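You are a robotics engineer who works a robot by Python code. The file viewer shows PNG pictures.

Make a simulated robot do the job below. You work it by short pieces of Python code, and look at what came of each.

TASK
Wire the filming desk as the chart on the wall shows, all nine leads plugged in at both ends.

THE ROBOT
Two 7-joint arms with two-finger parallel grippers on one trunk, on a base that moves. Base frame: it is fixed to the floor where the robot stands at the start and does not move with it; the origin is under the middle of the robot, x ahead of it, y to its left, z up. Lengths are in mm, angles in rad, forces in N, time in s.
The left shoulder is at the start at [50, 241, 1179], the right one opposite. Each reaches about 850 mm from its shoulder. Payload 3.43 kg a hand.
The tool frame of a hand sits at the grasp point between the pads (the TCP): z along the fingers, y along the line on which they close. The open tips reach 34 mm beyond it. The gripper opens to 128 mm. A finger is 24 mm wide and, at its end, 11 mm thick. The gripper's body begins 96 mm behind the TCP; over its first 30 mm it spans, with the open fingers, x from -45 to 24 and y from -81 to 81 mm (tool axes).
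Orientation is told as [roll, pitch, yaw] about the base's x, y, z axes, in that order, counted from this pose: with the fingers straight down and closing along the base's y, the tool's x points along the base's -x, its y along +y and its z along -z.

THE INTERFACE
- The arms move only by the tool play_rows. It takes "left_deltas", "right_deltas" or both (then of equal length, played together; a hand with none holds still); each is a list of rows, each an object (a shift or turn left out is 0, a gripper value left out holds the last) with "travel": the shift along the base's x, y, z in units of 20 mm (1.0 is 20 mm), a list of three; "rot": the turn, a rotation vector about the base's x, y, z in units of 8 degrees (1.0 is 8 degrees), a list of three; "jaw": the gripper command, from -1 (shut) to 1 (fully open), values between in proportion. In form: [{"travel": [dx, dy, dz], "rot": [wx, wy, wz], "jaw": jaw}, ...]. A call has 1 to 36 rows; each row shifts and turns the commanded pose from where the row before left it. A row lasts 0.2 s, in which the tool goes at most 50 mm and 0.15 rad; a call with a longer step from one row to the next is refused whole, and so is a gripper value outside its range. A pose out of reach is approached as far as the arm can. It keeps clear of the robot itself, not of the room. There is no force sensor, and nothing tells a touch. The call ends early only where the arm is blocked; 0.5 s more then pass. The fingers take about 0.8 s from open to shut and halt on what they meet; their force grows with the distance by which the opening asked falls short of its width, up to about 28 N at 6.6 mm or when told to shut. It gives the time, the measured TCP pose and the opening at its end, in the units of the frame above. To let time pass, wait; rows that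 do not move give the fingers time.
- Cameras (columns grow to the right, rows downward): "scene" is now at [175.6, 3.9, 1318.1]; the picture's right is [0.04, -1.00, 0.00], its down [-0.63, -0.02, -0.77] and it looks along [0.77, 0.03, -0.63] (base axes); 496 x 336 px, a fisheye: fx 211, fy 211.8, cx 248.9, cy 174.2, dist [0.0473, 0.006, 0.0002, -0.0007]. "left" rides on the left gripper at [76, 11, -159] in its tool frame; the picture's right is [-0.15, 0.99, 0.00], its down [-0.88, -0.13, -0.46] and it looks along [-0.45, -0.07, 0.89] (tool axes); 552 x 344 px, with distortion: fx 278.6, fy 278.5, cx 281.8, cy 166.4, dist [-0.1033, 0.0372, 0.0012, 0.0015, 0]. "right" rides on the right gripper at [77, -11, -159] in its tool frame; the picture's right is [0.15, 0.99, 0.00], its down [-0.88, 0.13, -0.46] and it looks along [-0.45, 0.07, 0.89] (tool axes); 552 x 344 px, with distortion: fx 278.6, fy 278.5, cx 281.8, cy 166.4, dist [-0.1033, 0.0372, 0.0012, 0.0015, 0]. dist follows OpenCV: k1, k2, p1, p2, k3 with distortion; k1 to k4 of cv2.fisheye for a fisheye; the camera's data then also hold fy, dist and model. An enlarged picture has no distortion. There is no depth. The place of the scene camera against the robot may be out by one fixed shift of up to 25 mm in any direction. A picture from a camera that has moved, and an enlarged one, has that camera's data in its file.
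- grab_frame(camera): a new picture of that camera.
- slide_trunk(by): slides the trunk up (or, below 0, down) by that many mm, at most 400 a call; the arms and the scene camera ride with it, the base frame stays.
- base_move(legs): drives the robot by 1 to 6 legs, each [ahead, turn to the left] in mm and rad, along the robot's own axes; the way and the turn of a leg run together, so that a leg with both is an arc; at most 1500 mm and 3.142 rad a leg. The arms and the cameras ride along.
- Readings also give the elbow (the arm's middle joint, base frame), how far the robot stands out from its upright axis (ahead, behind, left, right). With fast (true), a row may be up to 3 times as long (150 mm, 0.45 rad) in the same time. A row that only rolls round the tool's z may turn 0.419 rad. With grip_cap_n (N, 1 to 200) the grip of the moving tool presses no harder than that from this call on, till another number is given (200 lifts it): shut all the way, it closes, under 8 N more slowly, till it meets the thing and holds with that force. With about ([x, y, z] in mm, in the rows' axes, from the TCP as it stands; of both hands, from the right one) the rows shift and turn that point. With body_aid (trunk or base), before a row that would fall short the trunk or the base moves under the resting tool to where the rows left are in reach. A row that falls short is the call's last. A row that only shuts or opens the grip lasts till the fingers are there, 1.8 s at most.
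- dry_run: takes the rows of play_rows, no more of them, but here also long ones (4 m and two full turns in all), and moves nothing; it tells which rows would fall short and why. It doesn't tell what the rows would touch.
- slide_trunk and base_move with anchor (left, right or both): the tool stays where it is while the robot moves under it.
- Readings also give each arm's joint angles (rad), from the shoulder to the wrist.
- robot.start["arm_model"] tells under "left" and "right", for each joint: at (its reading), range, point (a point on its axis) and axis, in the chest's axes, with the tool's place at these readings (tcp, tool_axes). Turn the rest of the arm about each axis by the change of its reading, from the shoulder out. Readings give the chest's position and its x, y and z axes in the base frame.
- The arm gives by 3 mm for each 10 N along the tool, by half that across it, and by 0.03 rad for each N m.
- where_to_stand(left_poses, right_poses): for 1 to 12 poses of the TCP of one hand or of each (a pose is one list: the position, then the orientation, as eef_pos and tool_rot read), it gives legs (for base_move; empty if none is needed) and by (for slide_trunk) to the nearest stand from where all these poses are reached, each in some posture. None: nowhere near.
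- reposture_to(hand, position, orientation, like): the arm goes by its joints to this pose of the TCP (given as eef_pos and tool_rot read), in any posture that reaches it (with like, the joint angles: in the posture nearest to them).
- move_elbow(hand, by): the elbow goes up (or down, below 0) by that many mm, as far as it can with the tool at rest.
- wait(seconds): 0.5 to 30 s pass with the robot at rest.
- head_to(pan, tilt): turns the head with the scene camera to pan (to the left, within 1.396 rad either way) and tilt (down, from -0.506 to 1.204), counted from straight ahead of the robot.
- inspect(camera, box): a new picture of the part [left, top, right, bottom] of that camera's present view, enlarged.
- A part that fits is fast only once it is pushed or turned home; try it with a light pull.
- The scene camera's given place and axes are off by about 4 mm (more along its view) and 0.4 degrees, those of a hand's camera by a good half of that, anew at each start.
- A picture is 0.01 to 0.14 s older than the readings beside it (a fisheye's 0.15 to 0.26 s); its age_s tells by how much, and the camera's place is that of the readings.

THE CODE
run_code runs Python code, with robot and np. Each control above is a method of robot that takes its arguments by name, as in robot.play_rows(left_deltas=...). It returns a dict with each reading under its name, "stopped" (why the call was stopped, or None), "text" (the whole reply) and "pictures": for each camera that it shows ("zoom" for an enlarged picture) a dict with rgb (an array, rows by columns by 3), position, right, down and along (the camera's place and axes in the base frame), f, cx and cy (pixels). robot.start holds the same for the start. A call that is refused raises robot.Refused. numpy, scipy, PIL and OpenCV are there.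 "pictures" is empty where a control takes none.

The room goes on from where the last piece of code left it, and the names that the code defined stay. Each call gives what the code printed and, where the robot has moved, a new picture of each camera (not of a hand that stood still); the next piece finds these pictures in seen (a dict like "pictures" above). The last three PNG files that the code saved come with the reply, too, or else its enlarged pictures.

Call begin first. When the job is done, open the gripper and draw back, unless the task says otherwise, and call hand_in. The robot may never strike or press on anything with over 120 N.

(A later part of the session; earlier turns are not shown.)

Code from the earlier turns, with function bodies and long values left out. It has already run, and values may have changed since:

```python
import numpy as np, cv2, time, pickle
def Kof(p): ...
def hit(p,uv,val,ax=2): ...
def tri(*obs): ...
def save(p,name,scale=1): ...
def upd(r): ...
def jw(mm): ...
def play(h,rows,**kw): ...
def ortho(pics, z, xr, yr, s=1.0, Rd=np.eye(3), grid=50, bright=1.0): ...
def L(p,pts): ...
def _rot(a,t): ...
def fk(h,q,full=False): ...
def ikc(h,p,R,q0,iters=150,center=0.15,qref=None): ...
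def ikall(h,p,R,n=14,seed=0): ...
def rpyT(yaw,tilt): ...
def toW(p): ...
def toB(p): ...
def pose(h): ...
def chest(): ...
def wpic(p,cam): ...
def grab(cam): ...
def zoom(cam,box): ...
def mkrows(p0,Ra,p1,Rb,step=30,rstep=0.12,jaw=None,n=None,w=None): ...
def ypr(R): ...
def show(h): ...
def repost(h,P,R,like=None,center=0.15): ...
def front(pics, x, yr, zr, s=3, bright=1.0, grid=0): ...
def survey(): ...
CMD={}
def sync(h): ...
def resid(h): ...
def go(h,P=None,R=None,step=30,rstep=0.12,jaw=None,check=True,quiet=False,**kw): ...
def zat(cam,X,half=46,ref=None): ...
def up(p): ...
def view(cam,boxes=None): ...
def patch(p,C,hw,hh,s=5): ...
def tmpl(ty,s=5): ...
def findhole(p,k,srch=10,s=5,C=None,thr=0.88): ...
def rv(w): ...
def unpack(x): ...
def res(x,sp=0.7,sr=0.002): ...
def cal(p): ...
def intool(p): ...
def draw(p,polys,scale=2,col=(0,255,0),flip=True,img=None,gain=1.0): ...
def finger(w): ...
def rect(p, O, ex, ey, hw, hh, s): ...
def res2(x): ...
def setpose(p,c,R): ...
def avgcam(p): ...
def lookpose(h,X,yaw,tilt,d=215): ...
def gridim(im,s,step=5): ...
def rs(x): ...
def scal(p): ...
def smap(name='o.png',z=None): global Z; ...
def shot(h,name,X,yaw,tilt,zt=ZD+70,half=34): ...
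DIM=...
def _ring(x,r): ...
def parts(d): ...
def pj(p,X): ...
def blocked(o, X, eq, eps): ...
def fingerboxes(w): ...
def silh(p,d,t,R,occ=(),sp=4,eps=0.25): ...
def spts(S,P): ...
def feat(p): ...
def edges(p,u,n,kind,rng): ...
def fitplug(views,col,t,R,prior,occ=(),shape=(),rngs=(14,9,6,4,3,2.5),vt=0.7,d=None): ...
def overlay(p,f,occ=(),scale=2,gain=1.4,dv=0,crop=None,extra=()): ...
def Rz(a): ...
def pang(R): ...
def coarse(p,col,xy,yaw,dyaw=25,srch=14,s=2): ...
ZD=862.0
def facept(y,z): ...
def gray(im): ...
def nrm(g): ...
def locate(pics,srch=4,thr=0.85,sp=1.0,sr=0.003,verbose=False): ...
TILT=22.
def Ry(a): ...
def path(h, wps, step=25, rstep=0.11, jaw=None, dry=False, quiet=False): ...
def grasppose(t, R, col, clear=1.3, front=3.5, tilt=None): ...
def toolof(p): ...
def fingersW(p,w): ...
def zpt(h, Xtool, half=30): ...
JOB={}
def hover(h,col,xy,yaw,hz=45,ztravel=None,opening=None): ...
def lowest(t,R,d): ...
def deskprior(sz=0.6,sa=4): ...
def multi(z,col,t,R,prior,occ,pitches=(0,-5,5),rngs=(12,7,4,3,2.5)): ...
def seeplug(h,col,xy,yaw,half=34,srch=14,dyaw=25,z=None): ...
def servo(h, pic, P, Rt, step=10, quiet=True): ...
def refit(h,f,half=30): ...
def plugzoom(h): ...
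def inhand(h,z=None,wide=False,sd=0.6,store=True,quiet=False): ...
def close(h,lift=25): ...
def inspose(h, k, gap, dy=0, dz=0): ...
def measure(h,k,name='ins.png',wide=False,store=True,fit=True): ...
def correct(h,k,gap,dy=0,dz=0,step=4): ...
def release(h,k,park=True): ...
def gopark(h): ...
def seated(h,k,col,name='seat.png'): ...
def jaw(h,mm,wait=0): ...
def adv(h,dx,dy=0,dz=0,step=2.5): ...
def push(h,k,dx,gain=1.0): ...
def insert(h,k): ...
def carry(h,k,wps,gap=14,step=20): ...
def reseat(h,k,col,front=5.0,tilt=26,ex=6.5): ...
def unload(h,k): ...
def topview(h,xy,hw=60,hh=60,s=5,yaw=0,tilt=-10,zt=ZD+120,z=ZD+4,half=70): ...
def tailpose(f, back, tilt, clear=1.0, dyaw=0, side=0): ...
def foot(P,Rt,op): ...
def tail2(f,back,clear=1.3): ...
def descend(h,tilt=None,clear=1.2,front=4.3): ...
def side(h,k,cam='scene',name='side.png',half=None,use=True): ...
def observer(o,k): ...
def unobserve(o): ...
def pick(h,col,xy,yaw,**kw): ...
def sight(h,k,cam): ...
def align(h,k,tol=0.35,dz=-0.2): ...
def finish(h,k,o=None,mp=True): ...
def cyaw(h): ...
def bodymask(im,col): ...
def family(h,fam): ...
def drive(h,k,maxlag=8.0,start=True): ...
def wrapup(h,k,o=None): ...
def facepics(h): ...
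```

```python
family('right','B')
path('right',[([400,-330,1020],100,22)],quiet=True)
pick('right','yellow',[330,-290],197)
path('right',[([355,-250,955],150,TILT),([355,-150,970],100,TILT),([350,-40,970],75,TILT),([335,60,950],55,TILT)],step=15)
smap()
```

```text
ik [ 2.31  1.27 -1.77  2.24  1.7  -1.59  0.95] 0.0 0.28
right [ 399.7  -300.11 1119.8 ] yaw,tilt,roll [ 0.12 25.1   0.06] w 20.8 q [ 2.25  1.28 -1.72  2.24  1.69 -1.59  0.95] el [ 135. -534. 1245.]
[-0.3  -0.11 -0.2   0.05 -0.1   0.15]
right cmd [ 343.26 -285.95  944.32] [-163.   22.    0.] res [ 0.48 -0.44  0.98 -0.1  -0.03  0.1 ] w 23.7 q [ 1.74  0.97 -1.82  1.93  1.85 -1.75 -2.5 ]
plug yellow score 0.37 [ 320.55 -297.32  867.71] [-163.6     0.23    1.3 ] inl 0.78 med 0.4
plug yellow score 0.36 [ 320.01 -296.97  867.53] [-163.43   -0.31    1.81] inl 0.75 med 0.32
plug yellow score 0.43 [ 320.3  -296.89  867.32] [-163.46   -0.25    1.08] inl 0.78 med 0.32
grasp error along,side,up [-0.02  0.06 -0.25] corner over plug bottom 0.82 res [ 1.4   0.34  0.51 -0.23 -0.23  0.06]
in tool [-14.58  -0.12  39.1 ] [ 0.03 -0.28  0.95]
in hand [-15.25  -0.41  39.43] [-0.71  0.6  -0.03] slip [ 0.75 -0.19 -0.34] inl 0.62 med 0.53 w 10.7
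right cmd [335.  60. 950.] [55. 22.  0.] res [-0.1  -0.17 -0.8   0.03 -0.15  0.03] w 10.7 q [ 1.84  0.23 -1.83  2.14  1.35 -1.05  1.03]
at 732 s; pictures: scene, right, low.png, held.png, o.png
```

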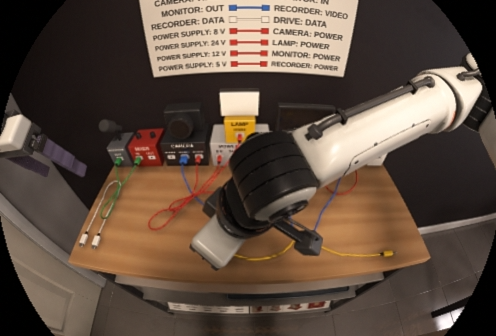

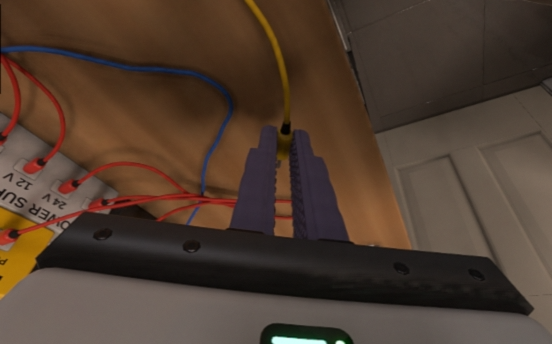

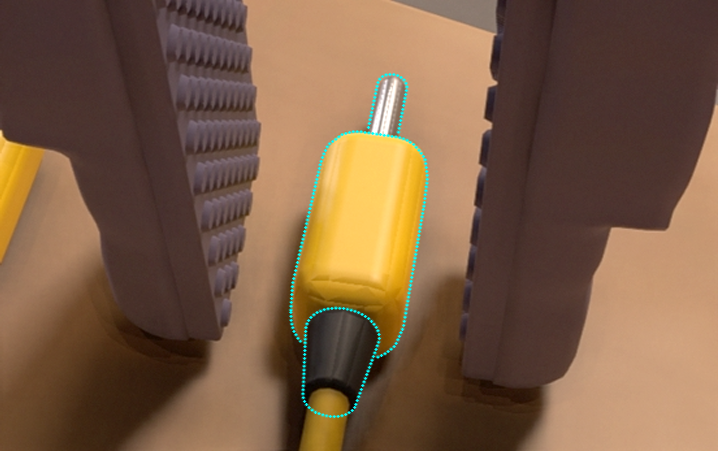

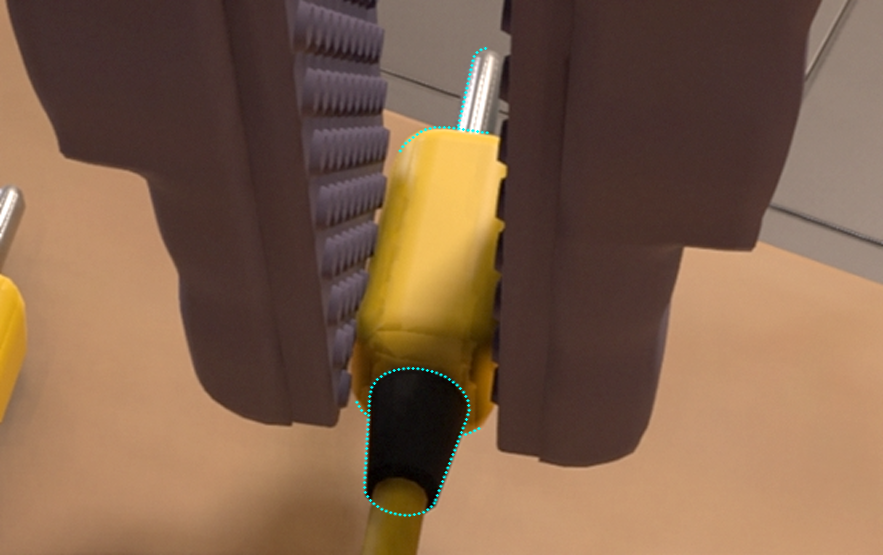

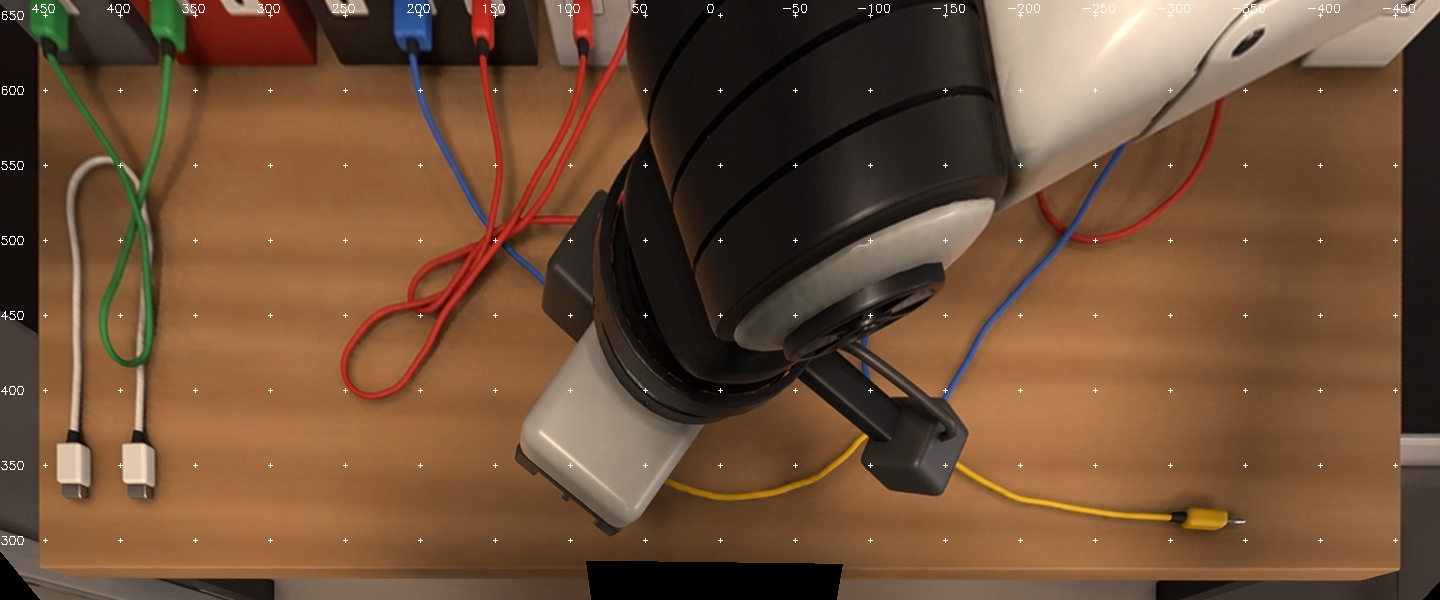

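```python
def laydown(h,xy,yaw,step=12):
    J=JOB[h]; inhand(h,wide=True); d=DIM[J['col']]; Rt=Rz(yaw)@J['R1'].T; t=np.r_[xy,ZD+d['h']/2]+Rz(yaw)[:,0]*13.5; P=t-Rt@J['t1']
    P[2]=max(P[2]+0.5,ZD+0.8-(Rt@[12,0,34])[2])
    path(h,[(P+[0,0,30],Rt),(P+[0,0,8],Rt)],step=step,quiet=True)
    servo(h,avgcam(grab(h)),P,Rt,step=4); jaw(h,d['w']+8,0.8); save(up(zpt(h,[0,0,34],60)),'b.png',1.2)
    p0,Ra=CMD[h]; path(h,[(p0+[0,0,25],Ra)],step=6,quiet=True); path(h,[(p0+[0,0,110],Ra)],step=25,quiet=True)
laydown('right',[350,135],55); path('right',[([380,-100,1040],25,22)],step=35,quiet=True); gopark('right'); smap()
```

```text
in hand [-14.93   0.05  39.76] [ 0.45 -0.    0.04] slip [ 0.58 -0.09 -0.57] inl 0.65 med 0.5 w 10.7
at 743 s; pictures: scene, right, b.png, o.png
```

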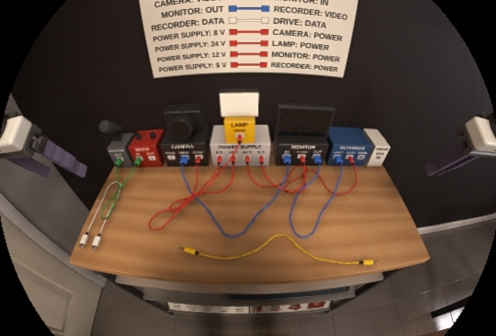

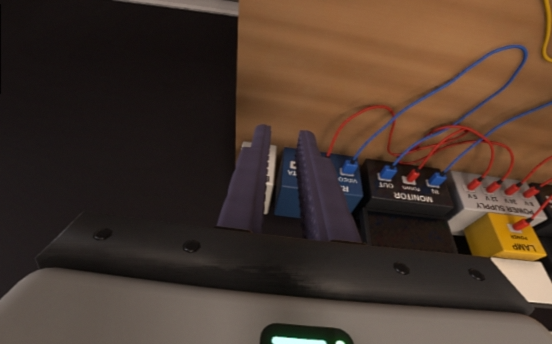

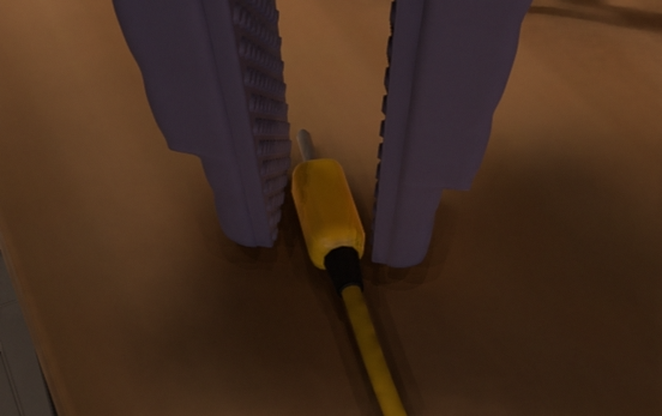

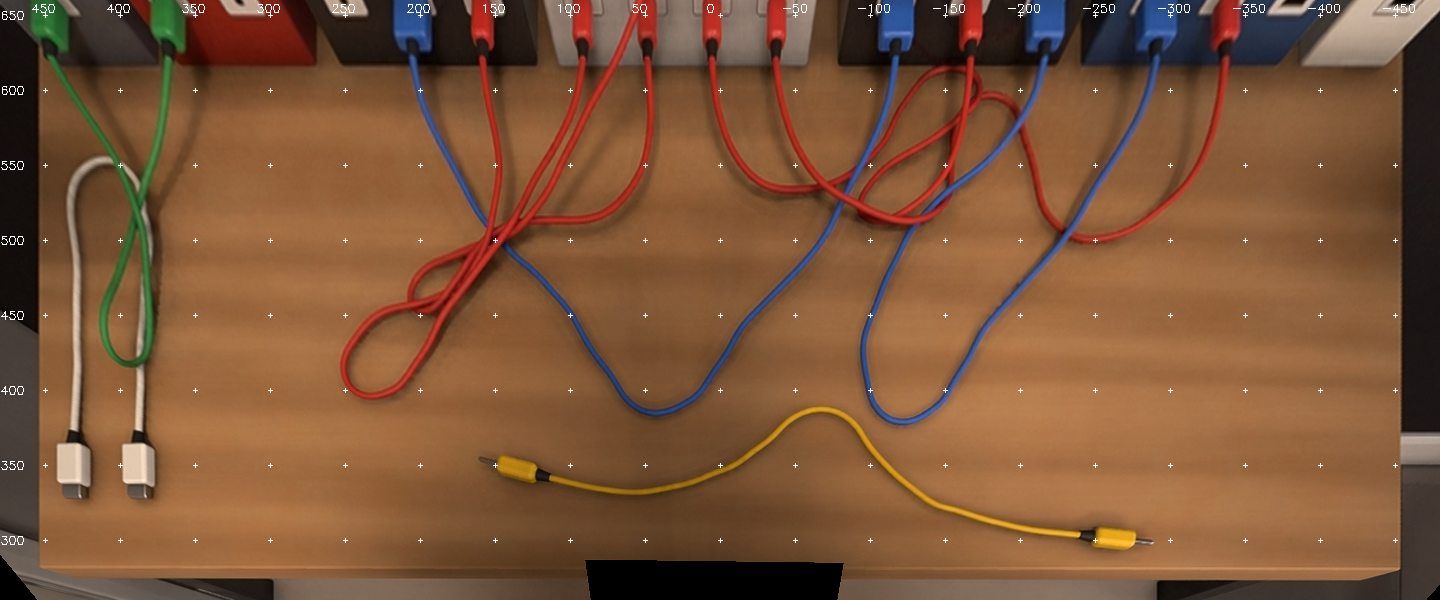

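```python
_bm2=bodymask
def bodymask(im,col):
    m=_bm2(im,col)
    if col=='yellow':
        f=cv2.GaussianBlur(im.astype(np.float32),(0,0),1.0); m=m|((f[...,2]<0.56*f[...,1])&(f[...,1]>0.72*f[...,0])&(f[...,0]>60))
    return m
P,Rt=grasppose(np.r_[351,148,0],Rz(76),'yellow'); t=path('left',[(P+[0,0,100],76,22),(P,80,22)],dry=True); print(t)
if 'every row' not in t: family('left','A')
pick('left','yellow',[348,135],76)
```

```text
every row is in reach
left cmd [344.65 121.55 944.32] [76. 22.  0.] res [ 0.81 -0.    0.08 -0.19 -0.28 -0.03] w 24.3 q [ 2.04  0.26 -2.06  2.09  1.77 -1.43  3.01]
plug yellow score 0.92 [351.71 146.88 867.48] [75.06 -0.67  1.12] inl 0.88 med 0.14
plug yellow score 0.89 [350.41 145.66 867.31] [75.07 -0.69  0.84] inl 0.81 med 0.29
plug yellow score 0.89 [350.42 146.84 867.51] [75.1  -0.53  1.05] inl 0.79 med 0.32
grasp error along,side,up [-0.24  0.5   0.28] corner over plug bottom 1.23 res [-0.56  0.1  -1.14 -0.13 -0.2   0.57]
in tool [-14.75  -0.61  39.4 ] [-0.19 -0.05  1.02]
in hand [-15.21   0.05  40.09] [-0.41  0.34 -0.  ] slip [ 0.69  0.18 -0.6 ] inl 0.8 med 0.4 w 11.1
at 751 s; pictures: scene, left, hover.png, low.png, held.png
```

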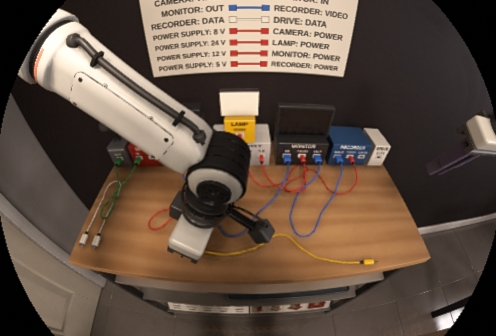

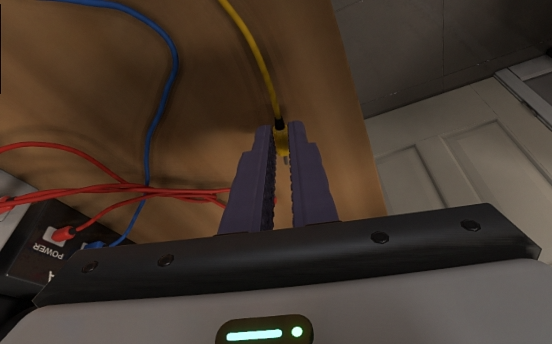

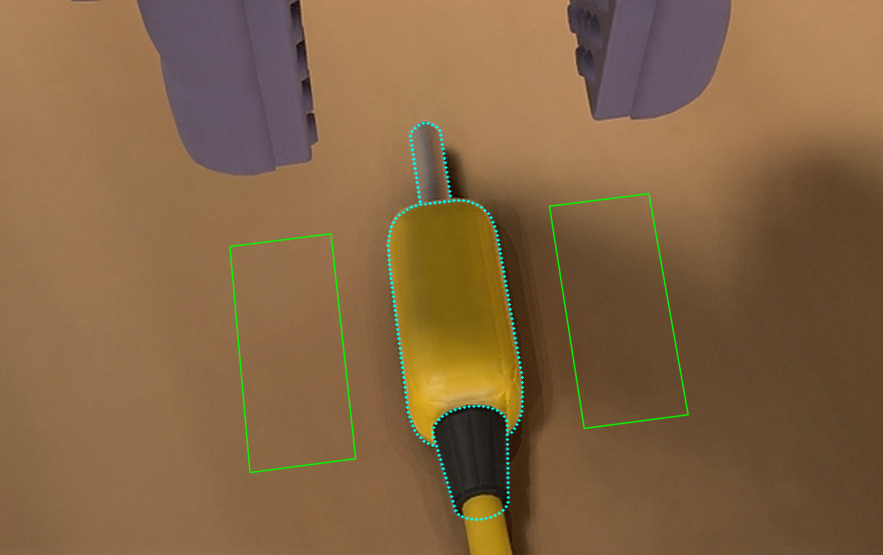

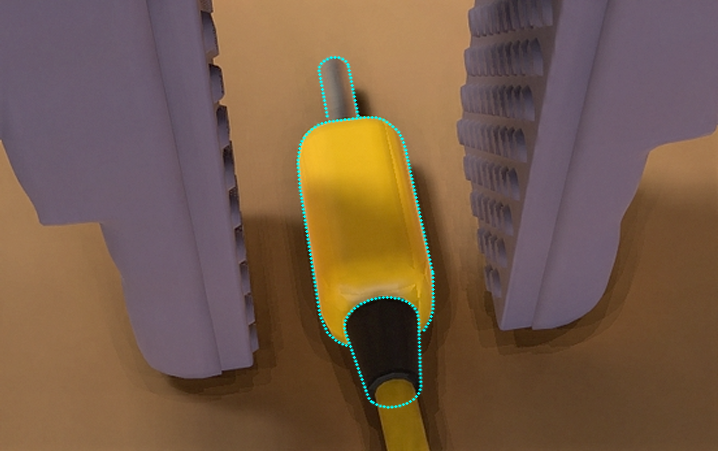

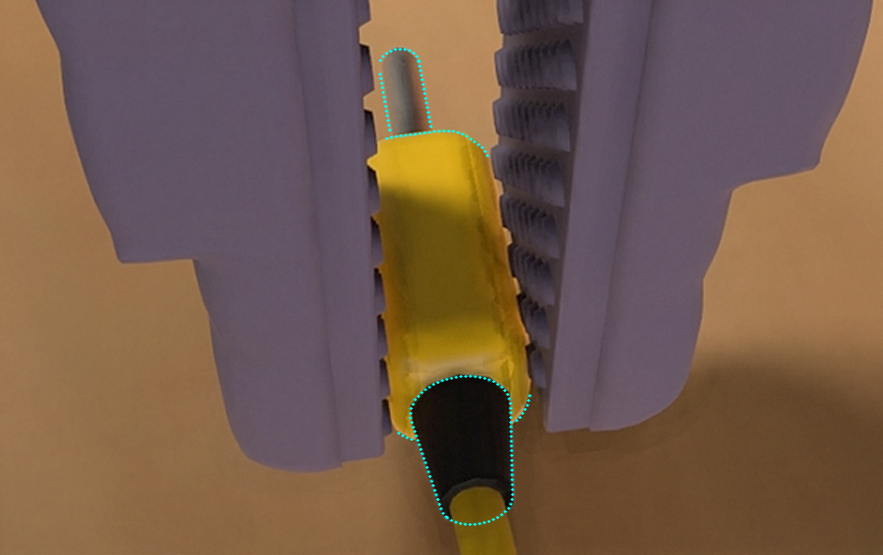

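```python
path('left',[([420,110,990],55,TILT),([455,150,1020],50,TILT),([460,260,1010],40,TILT)],step=14); smap()
```

```text
left cmd [ 460.  260. 1010.] [40. 22.  0.] res [ 0.03 -0.6  -1.7  -0.35  0.    0.24] w 11.1 q [ 2.23  0.8  -2.19  2.07  1.54 -1.37  1.89]
at 756 s; pictures: scene, left, o.png
```

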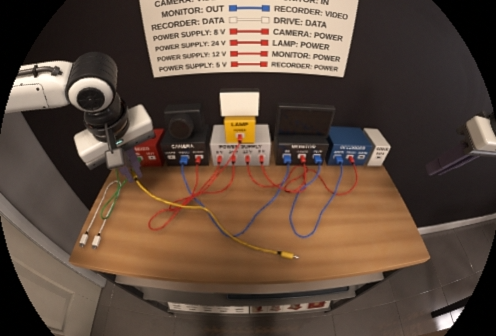

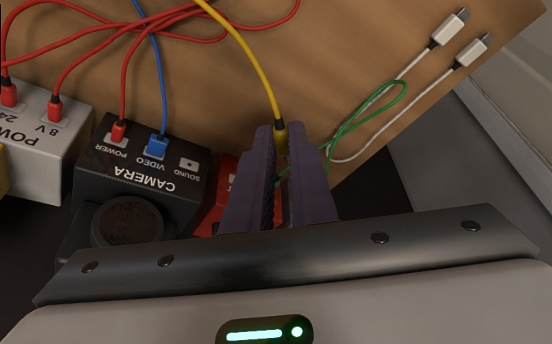

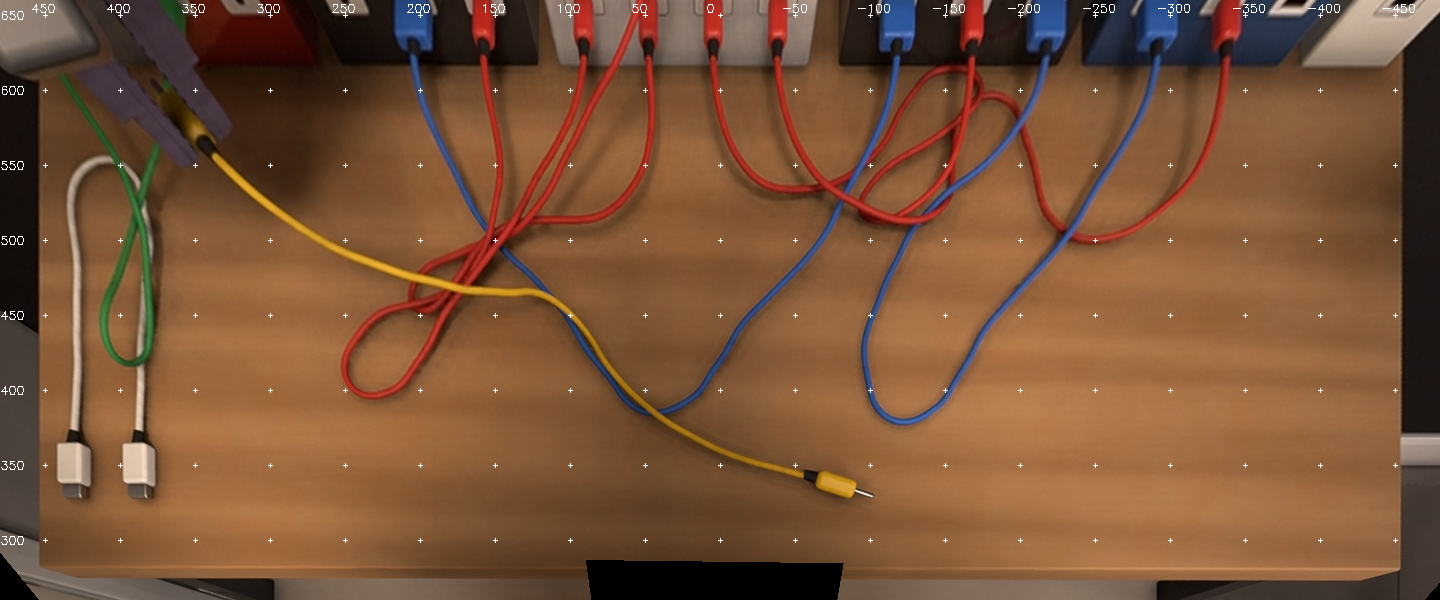

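```python
def observer2(o,y):
    s=1 if o=='left' else -1
    path(o,[([420,y+s*100,1050],-s*30,40),([440,y,1000],-s*55,50)],jaw=jw(110),step=35,rstep=0.14,quiet=True)
def unobserve(o):
    s=1 if o=='left' else -1; p0=CMD[o][0]; path(o,[([420,p0[1]+s*80,1050],-s*30,40)],step=35,rstep=0.14,quiet=True); gopark(o)
carry('left','mix_out',[([490,295,975],15,TILT)],step=14)
observer2('right',70); print(sight('left','mix_out','right'))
```

```text
left cmd [564.91 298.02 932.25] [ 0.51 21.66  0.  ] res [-1.12 -1.18 -0.15 -0.06  0.11  0.4 ] w 11.1 q [ 1.89  0.91 -2.1   1.71  1.43 -1.02  0.88]
mix_out: tip [-15.45  -1.05  -1.23] ang [ 0.87  0.09 -0.14] body [-29.45  -1.26  -1.25] | hand [-15.14   0.17  39.74] p0.6 inl 0.84 med 0.33 | loc 20 0.03 | lag [-1.17 -1.59 -1.48]
mix_out: tip [-4.65  1.06  1.11] ang [-0.26  0.24 -0.22] body [-18.65   1.13   1.05] | hand [-15.14   0.15  39.66] p0.7 inl 0.75 med 0.47 | loc 21 0.04 | lag [-0.86 -0.23 -0.56]
side view: loc 23 0.05 moves it by [ 0.57 -0.05 -0.54] ang [-0.16  0.23 -0.21] inl 0.68 med 0.32 n 37
mix_out: tip [-4.11  1.02  0.64] ang [-0.26  0.43 -0.26] body [-18.11   1.09   0.53] | hand [-15.45   0.11  40.35] p0.9 inl 0.78 med 0.43 | loc 21 0.04 | lag [-0.86 -0.23 -0.56]
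True
at 763 s; pictures: scene, right, left, side.png, ins.png
```

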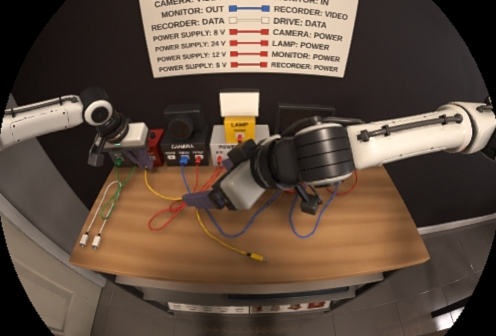

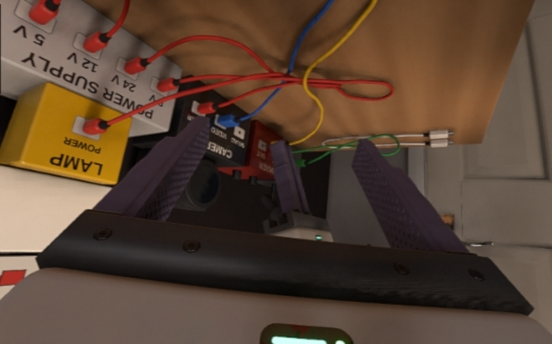

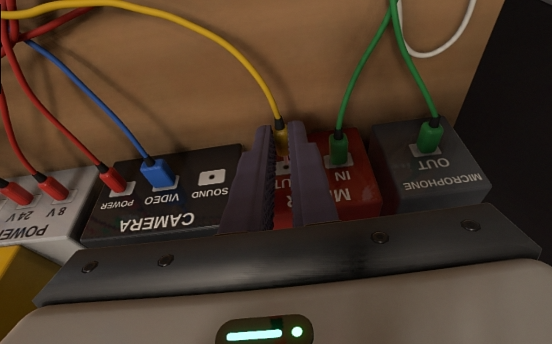

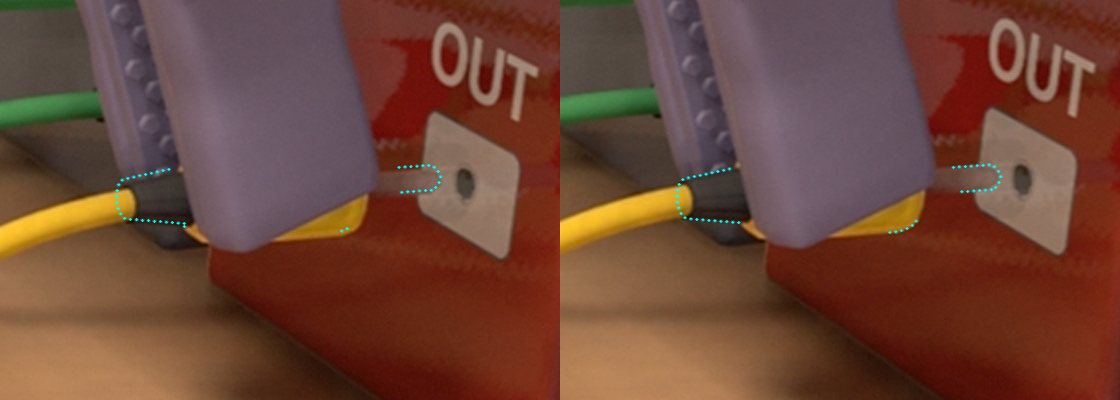

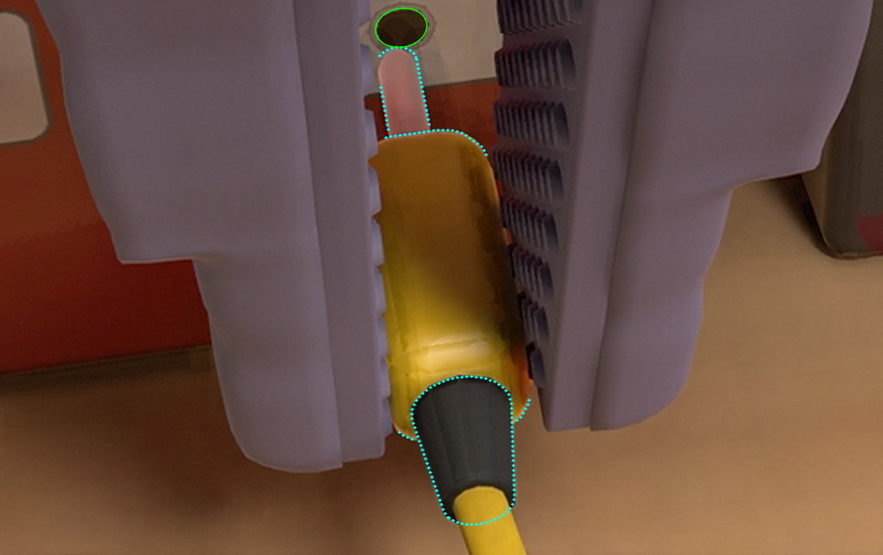

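```python
finish('left','mix_out','right')
```

```text
mix_out: tip [-3.08 -0.01 -0.41] ang [-0.25 -0.1   0.25] body [-17.08   0.05  -0.38] | hand [-15.45   0.11  40.34] p0.9 inl 0.74 med 0.39 | loc 22 0.04 | lag [-1.68 -0.16 -0.7 ]
mix_out: tip [ 1.03 -0.31 -1.08] ang [-0.17 -0.38  0.3 ] body [-12.97  -0.27  -0.99] | hand [-15.46   0.14  40.34] p0.9 inl 0.79 med 0.31 | loc 22 0.04 | lag [-4.29 -0.54 -1.16]
mix_out: tip [ 1.26 -0.31 -1.02] ang [-0.06 -0.9   0.37] body [-12.74  -0.3   -0.8 ] | hand [-15.46   0.15  40.32] p0.9 inl 0.79 med 0.30 | loc 22 0.04 | lag [-7.63 -0.67 -0.56]
mix_out: tip [ 1.55 -0.26 -0.88] ang [ 0.49 -0.66  0.22] body [-12.45  -0.38  -0.72] | hand [-15.46   0.14  40.32] p0.9 inl 0.79 med 0.35 | loc 22 0.04 | lag [-10.85  -1.01  -0.26]
lag limit
not home
NOT FINISHED
at 766 s; pictures: scene, left, ins.png
```

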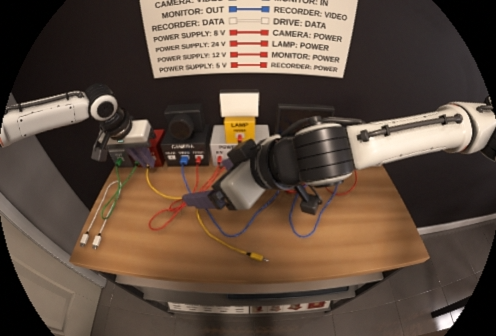

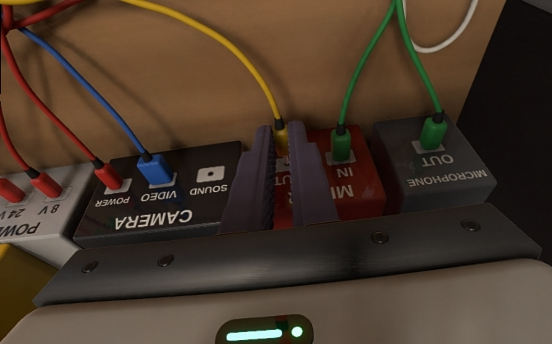

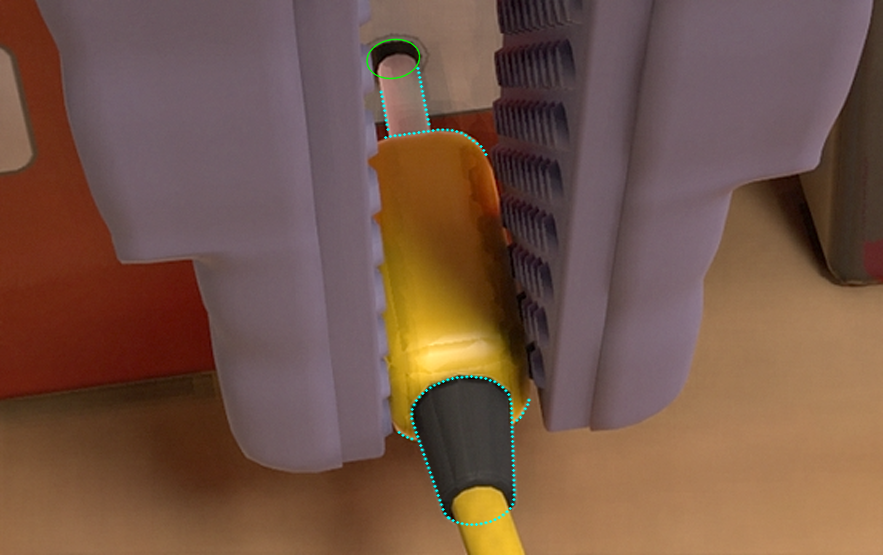

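```python
h='left';k='mix_out';J=JOB[h]
tp,tR=toolof(J['zw']); path(h,[(tp-J['lag0']-[3.5,0,0],J['Roff']@tR)],step=4,quiet=True); measure(h,k)
def mouth(h,k,dz=0.0,tol=0.35):
    # creep up to the mouth, re-centring on the way
    J=JOB[h]
    for i in range(8):
        e=J['tip']; er=e[1:]-[0,dz]
        if np.abs(er).max()<tol and e[0]>-1.2: break
        adv(h,np.clip(-0.7-e[0],-1,1.5),-0.8*er[0],-0.8*er[1]); measure(h,k,store=False)
    J['lag0']=J['lag'].copy(); J['Roff']=CMD[h][1]@toolof(J['zw'])[1].T
    return np.abs(J['tip'][1:]-[0,dz]).max()<0.5
def drive(h,k,maxlag=8.0,start=True):
    J=JOB[h]
    if start: adv(h,3.3-J['tip'][0]); measure(h,k,store=False)
    for i in range(14):
        e=J['tip']
        if e[0]<0.3 or (e[0]<2.2 and np.abs(e[1:]).max()>0.75): print('tip did not go in'); return False
        rem=-J['body'][0]; ex=J['lag0'][0]-J['lag'][0]; before=J['body'][0]
        if ex>maxlag: print('lag limit'); return rem<0.6
        dx=min(np.clip(rem+1.0,1.8,3.5),maxlag+0.6-ex+(0.5 if rem>4 else 0)); push(h,k,dx,gain=0.5); measure(h,k,store=False)
        if J['body'][0]>-0.7 and J['body'][0]-before<0.3 and J['lag0'][0]-J['lag'][0]>5: return True
    return False
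def insert(h,k):
    if not(align(h,k,dz=0) and mouth(h,k)): print('not aligned'); return False
    if not drive(h,k): print('not home'); return False
    return unload(h,k)
finish('left','mix_out','right')
```

```text
mix_out: tip [-1.46 -2.28 -1.41] ang [ 0.8  -0.32 -0.  ] body [-15.46  -2.47  -1.33] | hand [-15.46   0.11  40.28] p1.1 inl 0.72 med 0.40 | loc 23 0.04 | lag [-1.26 -2.32 -1.43]
mix_out: tip [-2.54  0.74 -0.78] ang [-0.13 -0.35 -0.03] body [-16.54   0.77  -0.7 ] | hand [-15.48   0.13  40.26] p1.2 inl 0.77 med 0.41 | loc 22 0.04 | lag [-1.38 -1.46 -1.95]
mix_out: tip [-2.4   0.46  0.31] ang [-0.16 -0.48  0.05] body [-16.4    0.5    0.43] | hand [-15.45   0.12  40.31] p1.0 inl 0.78 med 0.39 | loc 22 0.04 | lag [-1.25 -1.16 -1.41]
mix_out: tip [-2.48  0.4   0.52] ang [-0.16 -0.44 -0.  ] body [-16.48   0.44   0.62] | hand [-15.45   0.12  40.31] p1.0 inl 0.78 med 0.41 | loc 22 0.04 | lag [-1.33 -0.84 -0.97]
mix_out: tip [-2.58  0.46 -0.36] ang [-0.16 -0.41 -0.01] body [-16.58   0.5   -0.25] | hand [-15.46   0.11  40.29] p1.1 inl 0.77 med 0.40 | loc 22 0.04 | lag [-1.43 -0.47 -1.45]
mix_out: tip [-2.39 -0.33 -0.51] ang [-0.16 -0.36  0.  ] body [-16.39  -0.29  -0.42] | hand [-15.47   0.11  40.28] p1.1 inl 0.77 med 0.41 | loc 22 0.04 | lag [-1.25 -0.89 -1.92]
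mix_out: tip [-2.51  0.24  0.09] ang [-0.19 -0.44  0.03] body [-16.51   0.28   0.19] | hand [-15.46   0.12  40.29] p1.1 inl 0.79 med 0.40 | loc 22 0.04 | lag [-1.33 -0.57 -1.68]
mix_out: tip [-0.47 -0.74  0.41] ang [-0.18 -0.51 -0.01] body [-14.47  -0.7    0.53] | hand [-15.44   0.12  40.31] p1.0 inl 0.79 med 0.35 | loc 22 0.04 | lag [-0.78 -1.36 -1.24]
mix_out: tip [-0.31 -0.05  0.4 ] ang [-0.16 -0.48  0.08] body [-14.31  -0.01   0.52] | hand [-15.45   0.14  40.31] p1.0 inl 0.78 med 0.36 | loc 22 0.04 | lag [-0.41 -1.28 -0.94]
mix_out: tip [-1.25  0.01  0.19] ang [-0.14 -0.47  0.02] body [-15.25   0.05   0.3 ] | hand [-15.44   0.12  40.31] p1.0 inl 0.78 med 0.36 | loc 22 0.04 | lag [-0.97 -1.27 -0.85]
mix_out: tip [-0.5   0.33 -0.71] ang [-0.13 -0.5   0.07] body [-14.5    0.37  -0.59] | hand [-15.45   0.13  40.31] p1.0 inl 0.78 med 0.36 | loc 22 0.04 | lag [-0.77 -0.96 -1.58]
mix_out: tip [-0.25  0.02  0.  ] ang [-0.17 -0.48  0.05] body [-14.25   0.06   0.12] | hand [-15.45   0.13  40.32] p1.0 inl 0.79 med 0.36 | loc 22 0.04 | lag [-0.34 -0.97 -1.45]
mix_out: tip [2.   0.   0.25] ang [-0.2  -0.55  0.  ] body [-12.     0.05   0.39] | hand [-15.45   0.13  40.3 ] p1.1 inl 0.82 med 0.34 | loc 22 0.04 | lag [-1.56 -0.95 -1.13]
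mix_out: tip [ 4.13  0.01 -0.17] ang [-0.41 -0.88 -0.04] body [-9.87  0.11  0.05] | hand [-15.31   0.11  40.51] p0.4 inl 0.85 med 0.34 | loc 22 0.04 | lag [-2.88 -0.65 -1.18]
mix_out: tip [ 7.26  0.05 -0.19] ang [ 0.03 -0.78 -0.11] body [-6.74  0.04 -0.  ] | hand [-15.31   0.12  40.51] p0.4 inl 0.86 med 0.32 | loc 21 0.04 | lag [-3.25 -0.78 -1.2 ]
mix_out: tip [ 8.72 -0.06 -0.27] ang [ 0.12 -1.21  0.3 ] body [-5.27 -0.09  0.03] | hand [-15.28   0.09  40.55] p0.3 inl 0.80 med 0.31 | loc 21 0.04 | lag [-5.06 -1.11 -0.93]
mix_out: tip [13.04 -0.04 -0.13] ang [ 0.1  -0.76  0.27] body [-0.96 -0.07  0.05] | hand [-15.34   0.07  40.46] p0.6 inl 0.85 med 0.38 | loc 21 0.04 | lag [-4.24 -1.11 -0.97]
mix_out: tip [13.89 -0.01  0.05] ang [ 0.14 -0.45  0.32] body [-0.11 -0.04  0.16] | hand [-15.4    0.09  40.36] p0.9 inl 0.79 med 0.34 | loc 21 0.04 | lag [-5.32 -1.16 -0.92]
mix_out: tip [13.93 -0.03  0.06] ang [-0.29 -0.35  0.36] body [-0.07  0.04  0.15] | hand [-15.41   0.09  40.36] p0.9 inl 0.87 med 0.34 | loc 21 0.04 | lag [-7.05 -0.96 -0.92]
mix_out: tip [13.91 -0.02  0.13] ang [-0.33  0.08  0.37] body [-0.09  0.06  0.11] | hand [-15.42   0.1   40.35] p0.9 inl 0.86 med 0.29 | loc 21 0.04 | lag [ 0.41 -0.93 -1.7 ]
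light pull: holds
SEATED mix_out yellow body front vs socket [ 0.03 -0.02  0.02] [-0.18 -0.36  2.08] inl 0.9
at 786 s; pictures: scene, right, left, seat.png, a.png, o.png
```

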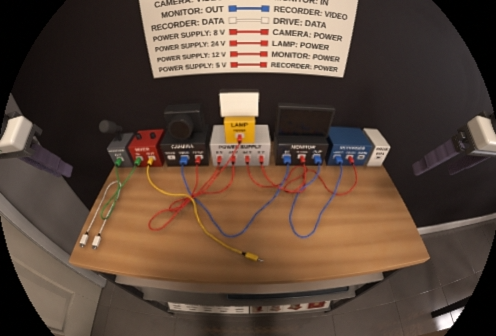

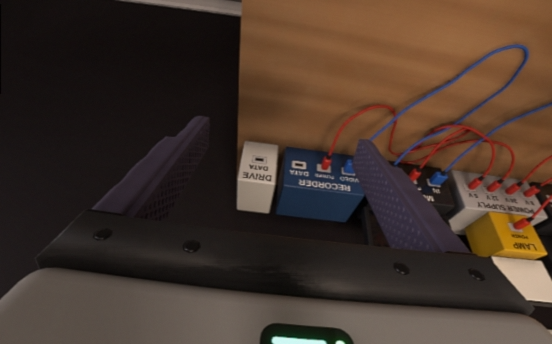

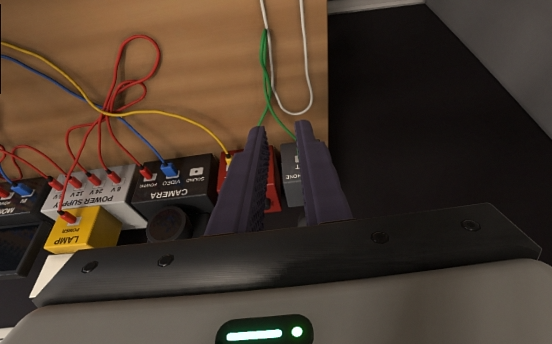

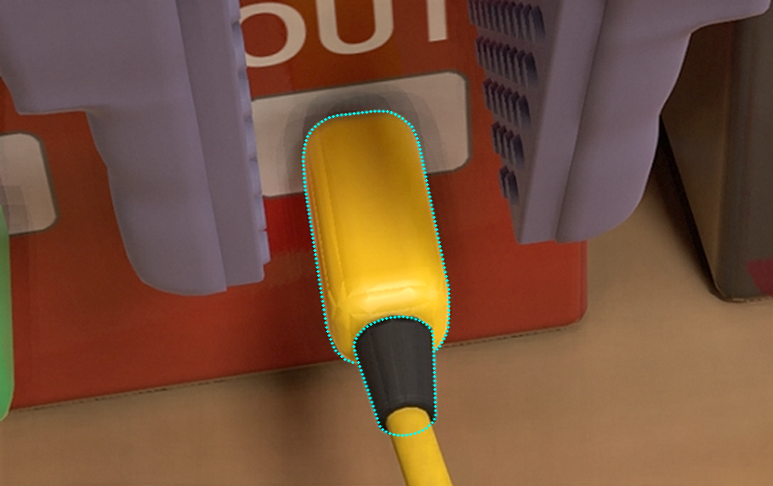

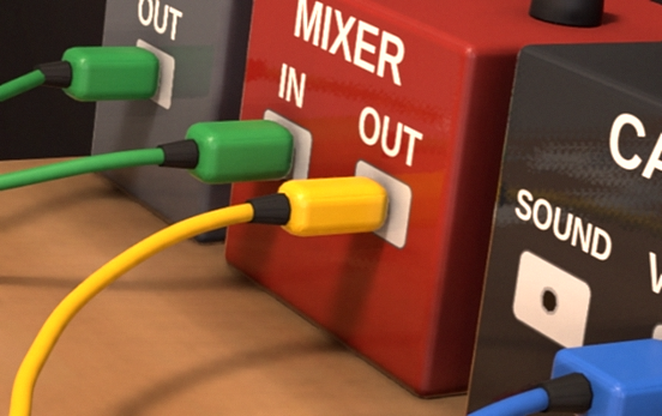

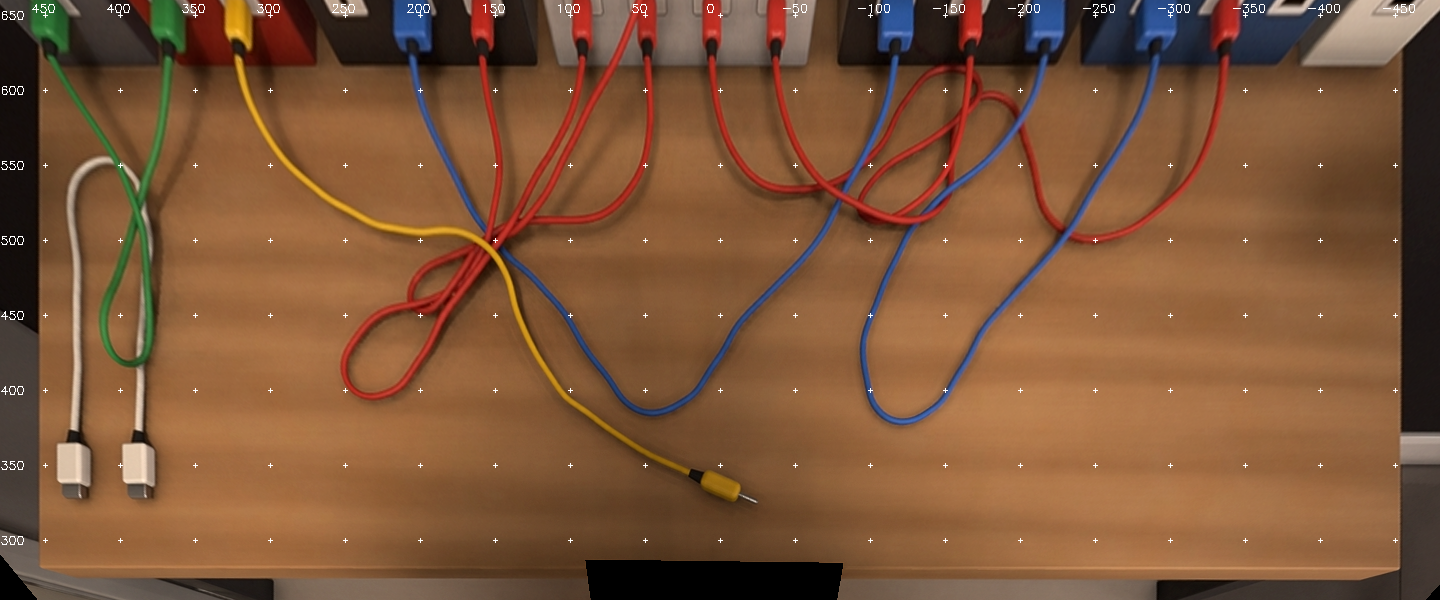

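```python
path('left',[([400,150,1020],-70,22)],quiet=True)
pick('left','yellow',[336,0],-115)
carry('left','cam_snd',[([365,35,985],-75,TILT),([410,140,1015],-25,TILT),([470,230,1000],0,TILT),([525,235,965],0,TILT)],step=16)
observer2('right',20); print(sight('left','cam_snd','right'))
```

```text
left cmd [341.86  12.56 944.32] [-115.   22.    0.] res [ 1.22  0.19 -0.92  0.47  0.19  0.1 ] w 24.0 q [ 1.84  0.51 -1.91  2.    1.94 -0.98 -0.67]
plug yellow score 0.86 [333.92 -13.59 867.88] [-113.6     0.19    0.27] inl 0.77 med 0.31
plug yellow score 0.86 [333.92 -13.46 867.66] [-113.47   -0.27    1.02] inl 0.81 med 0.26
plug yellow score 0.83 [333.34 -13.07 867.38] [-113.42   -0.41    1.17] inl 0.82 med 0.24
plug yellow score 0.84 [333.31 -14.08 867.93] [-113.45   -0.19    1.8 ] inl 0.76 med 0.21
plug yellow score 0.83 [331.69 -13.07 867.84] [-113.45   -0.24    1.5 ] inl 0.81 med 0.2
grasp error along,side,up [ 0.11  0.53 -0.41] corner over plug bottom 0.41 res [-0.97  0.01 -0.64  0.35 -0.18  0.53]
in tool [-14.67  -0.68  38.64] [-0.18 -0.2   1.38]
in hand [-14.95   0.3   39.14] [ 0.42  0.42 -0.  ] slip [ 0.45  0.17 -0.55] inl 0.75 med 0.45 w 10.9
left cmd [565.64 233.25 931.5 ] [-0.33 21.58  0.  ] res [ 0.28  0.23 -1.2  -0.05  0.03  0.15] w 10.9 q [ 1.92  0.74 -2.15  1.72  1.45 -0.98  1.03]
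cam_snd: tip [-13.91  -1.02  -1.81] ang [-0.39  0.01 -0.16] body [-27.91  -0.92  -1.81] | hand [-14.8    0.16  38.78] p0.6 inl 0.84 med 0.27 | loc 23 0.04 | lag [ 0.43 -0.77 -2.02]
cam_snd: tip [-6.36 -0.22  1.56] ang [ 0.21  0.03 -0.24] body [-20.36  -0.28   1.55] | hand [-14.78   0.16  38.84] p0.5 inl 0.78 med 0.36 | loc 23 0.03 | lag [-1.   -1.03 -0.48]
side view: loc 25 0.03 moves it by [ 0.23 -0.02 -0.21] ang [ 0.37 -0.09 -0.25] inl 0.68 med 0.27 n 34
cam_snd: tip [-6.16 -0.24  1.41] ang [ 0.22  0.15 -0.25] body [-20.16  -0.3    1.37] | hand [-14.9    0.14  39.07] p0.6 inl 0.78 med 0.31 | loc 23 0.03 | lag [-1.   -1.03 -0.48]
True
at 808 s; pictures: scene, right, left, held.png, side.png, ins.png
```

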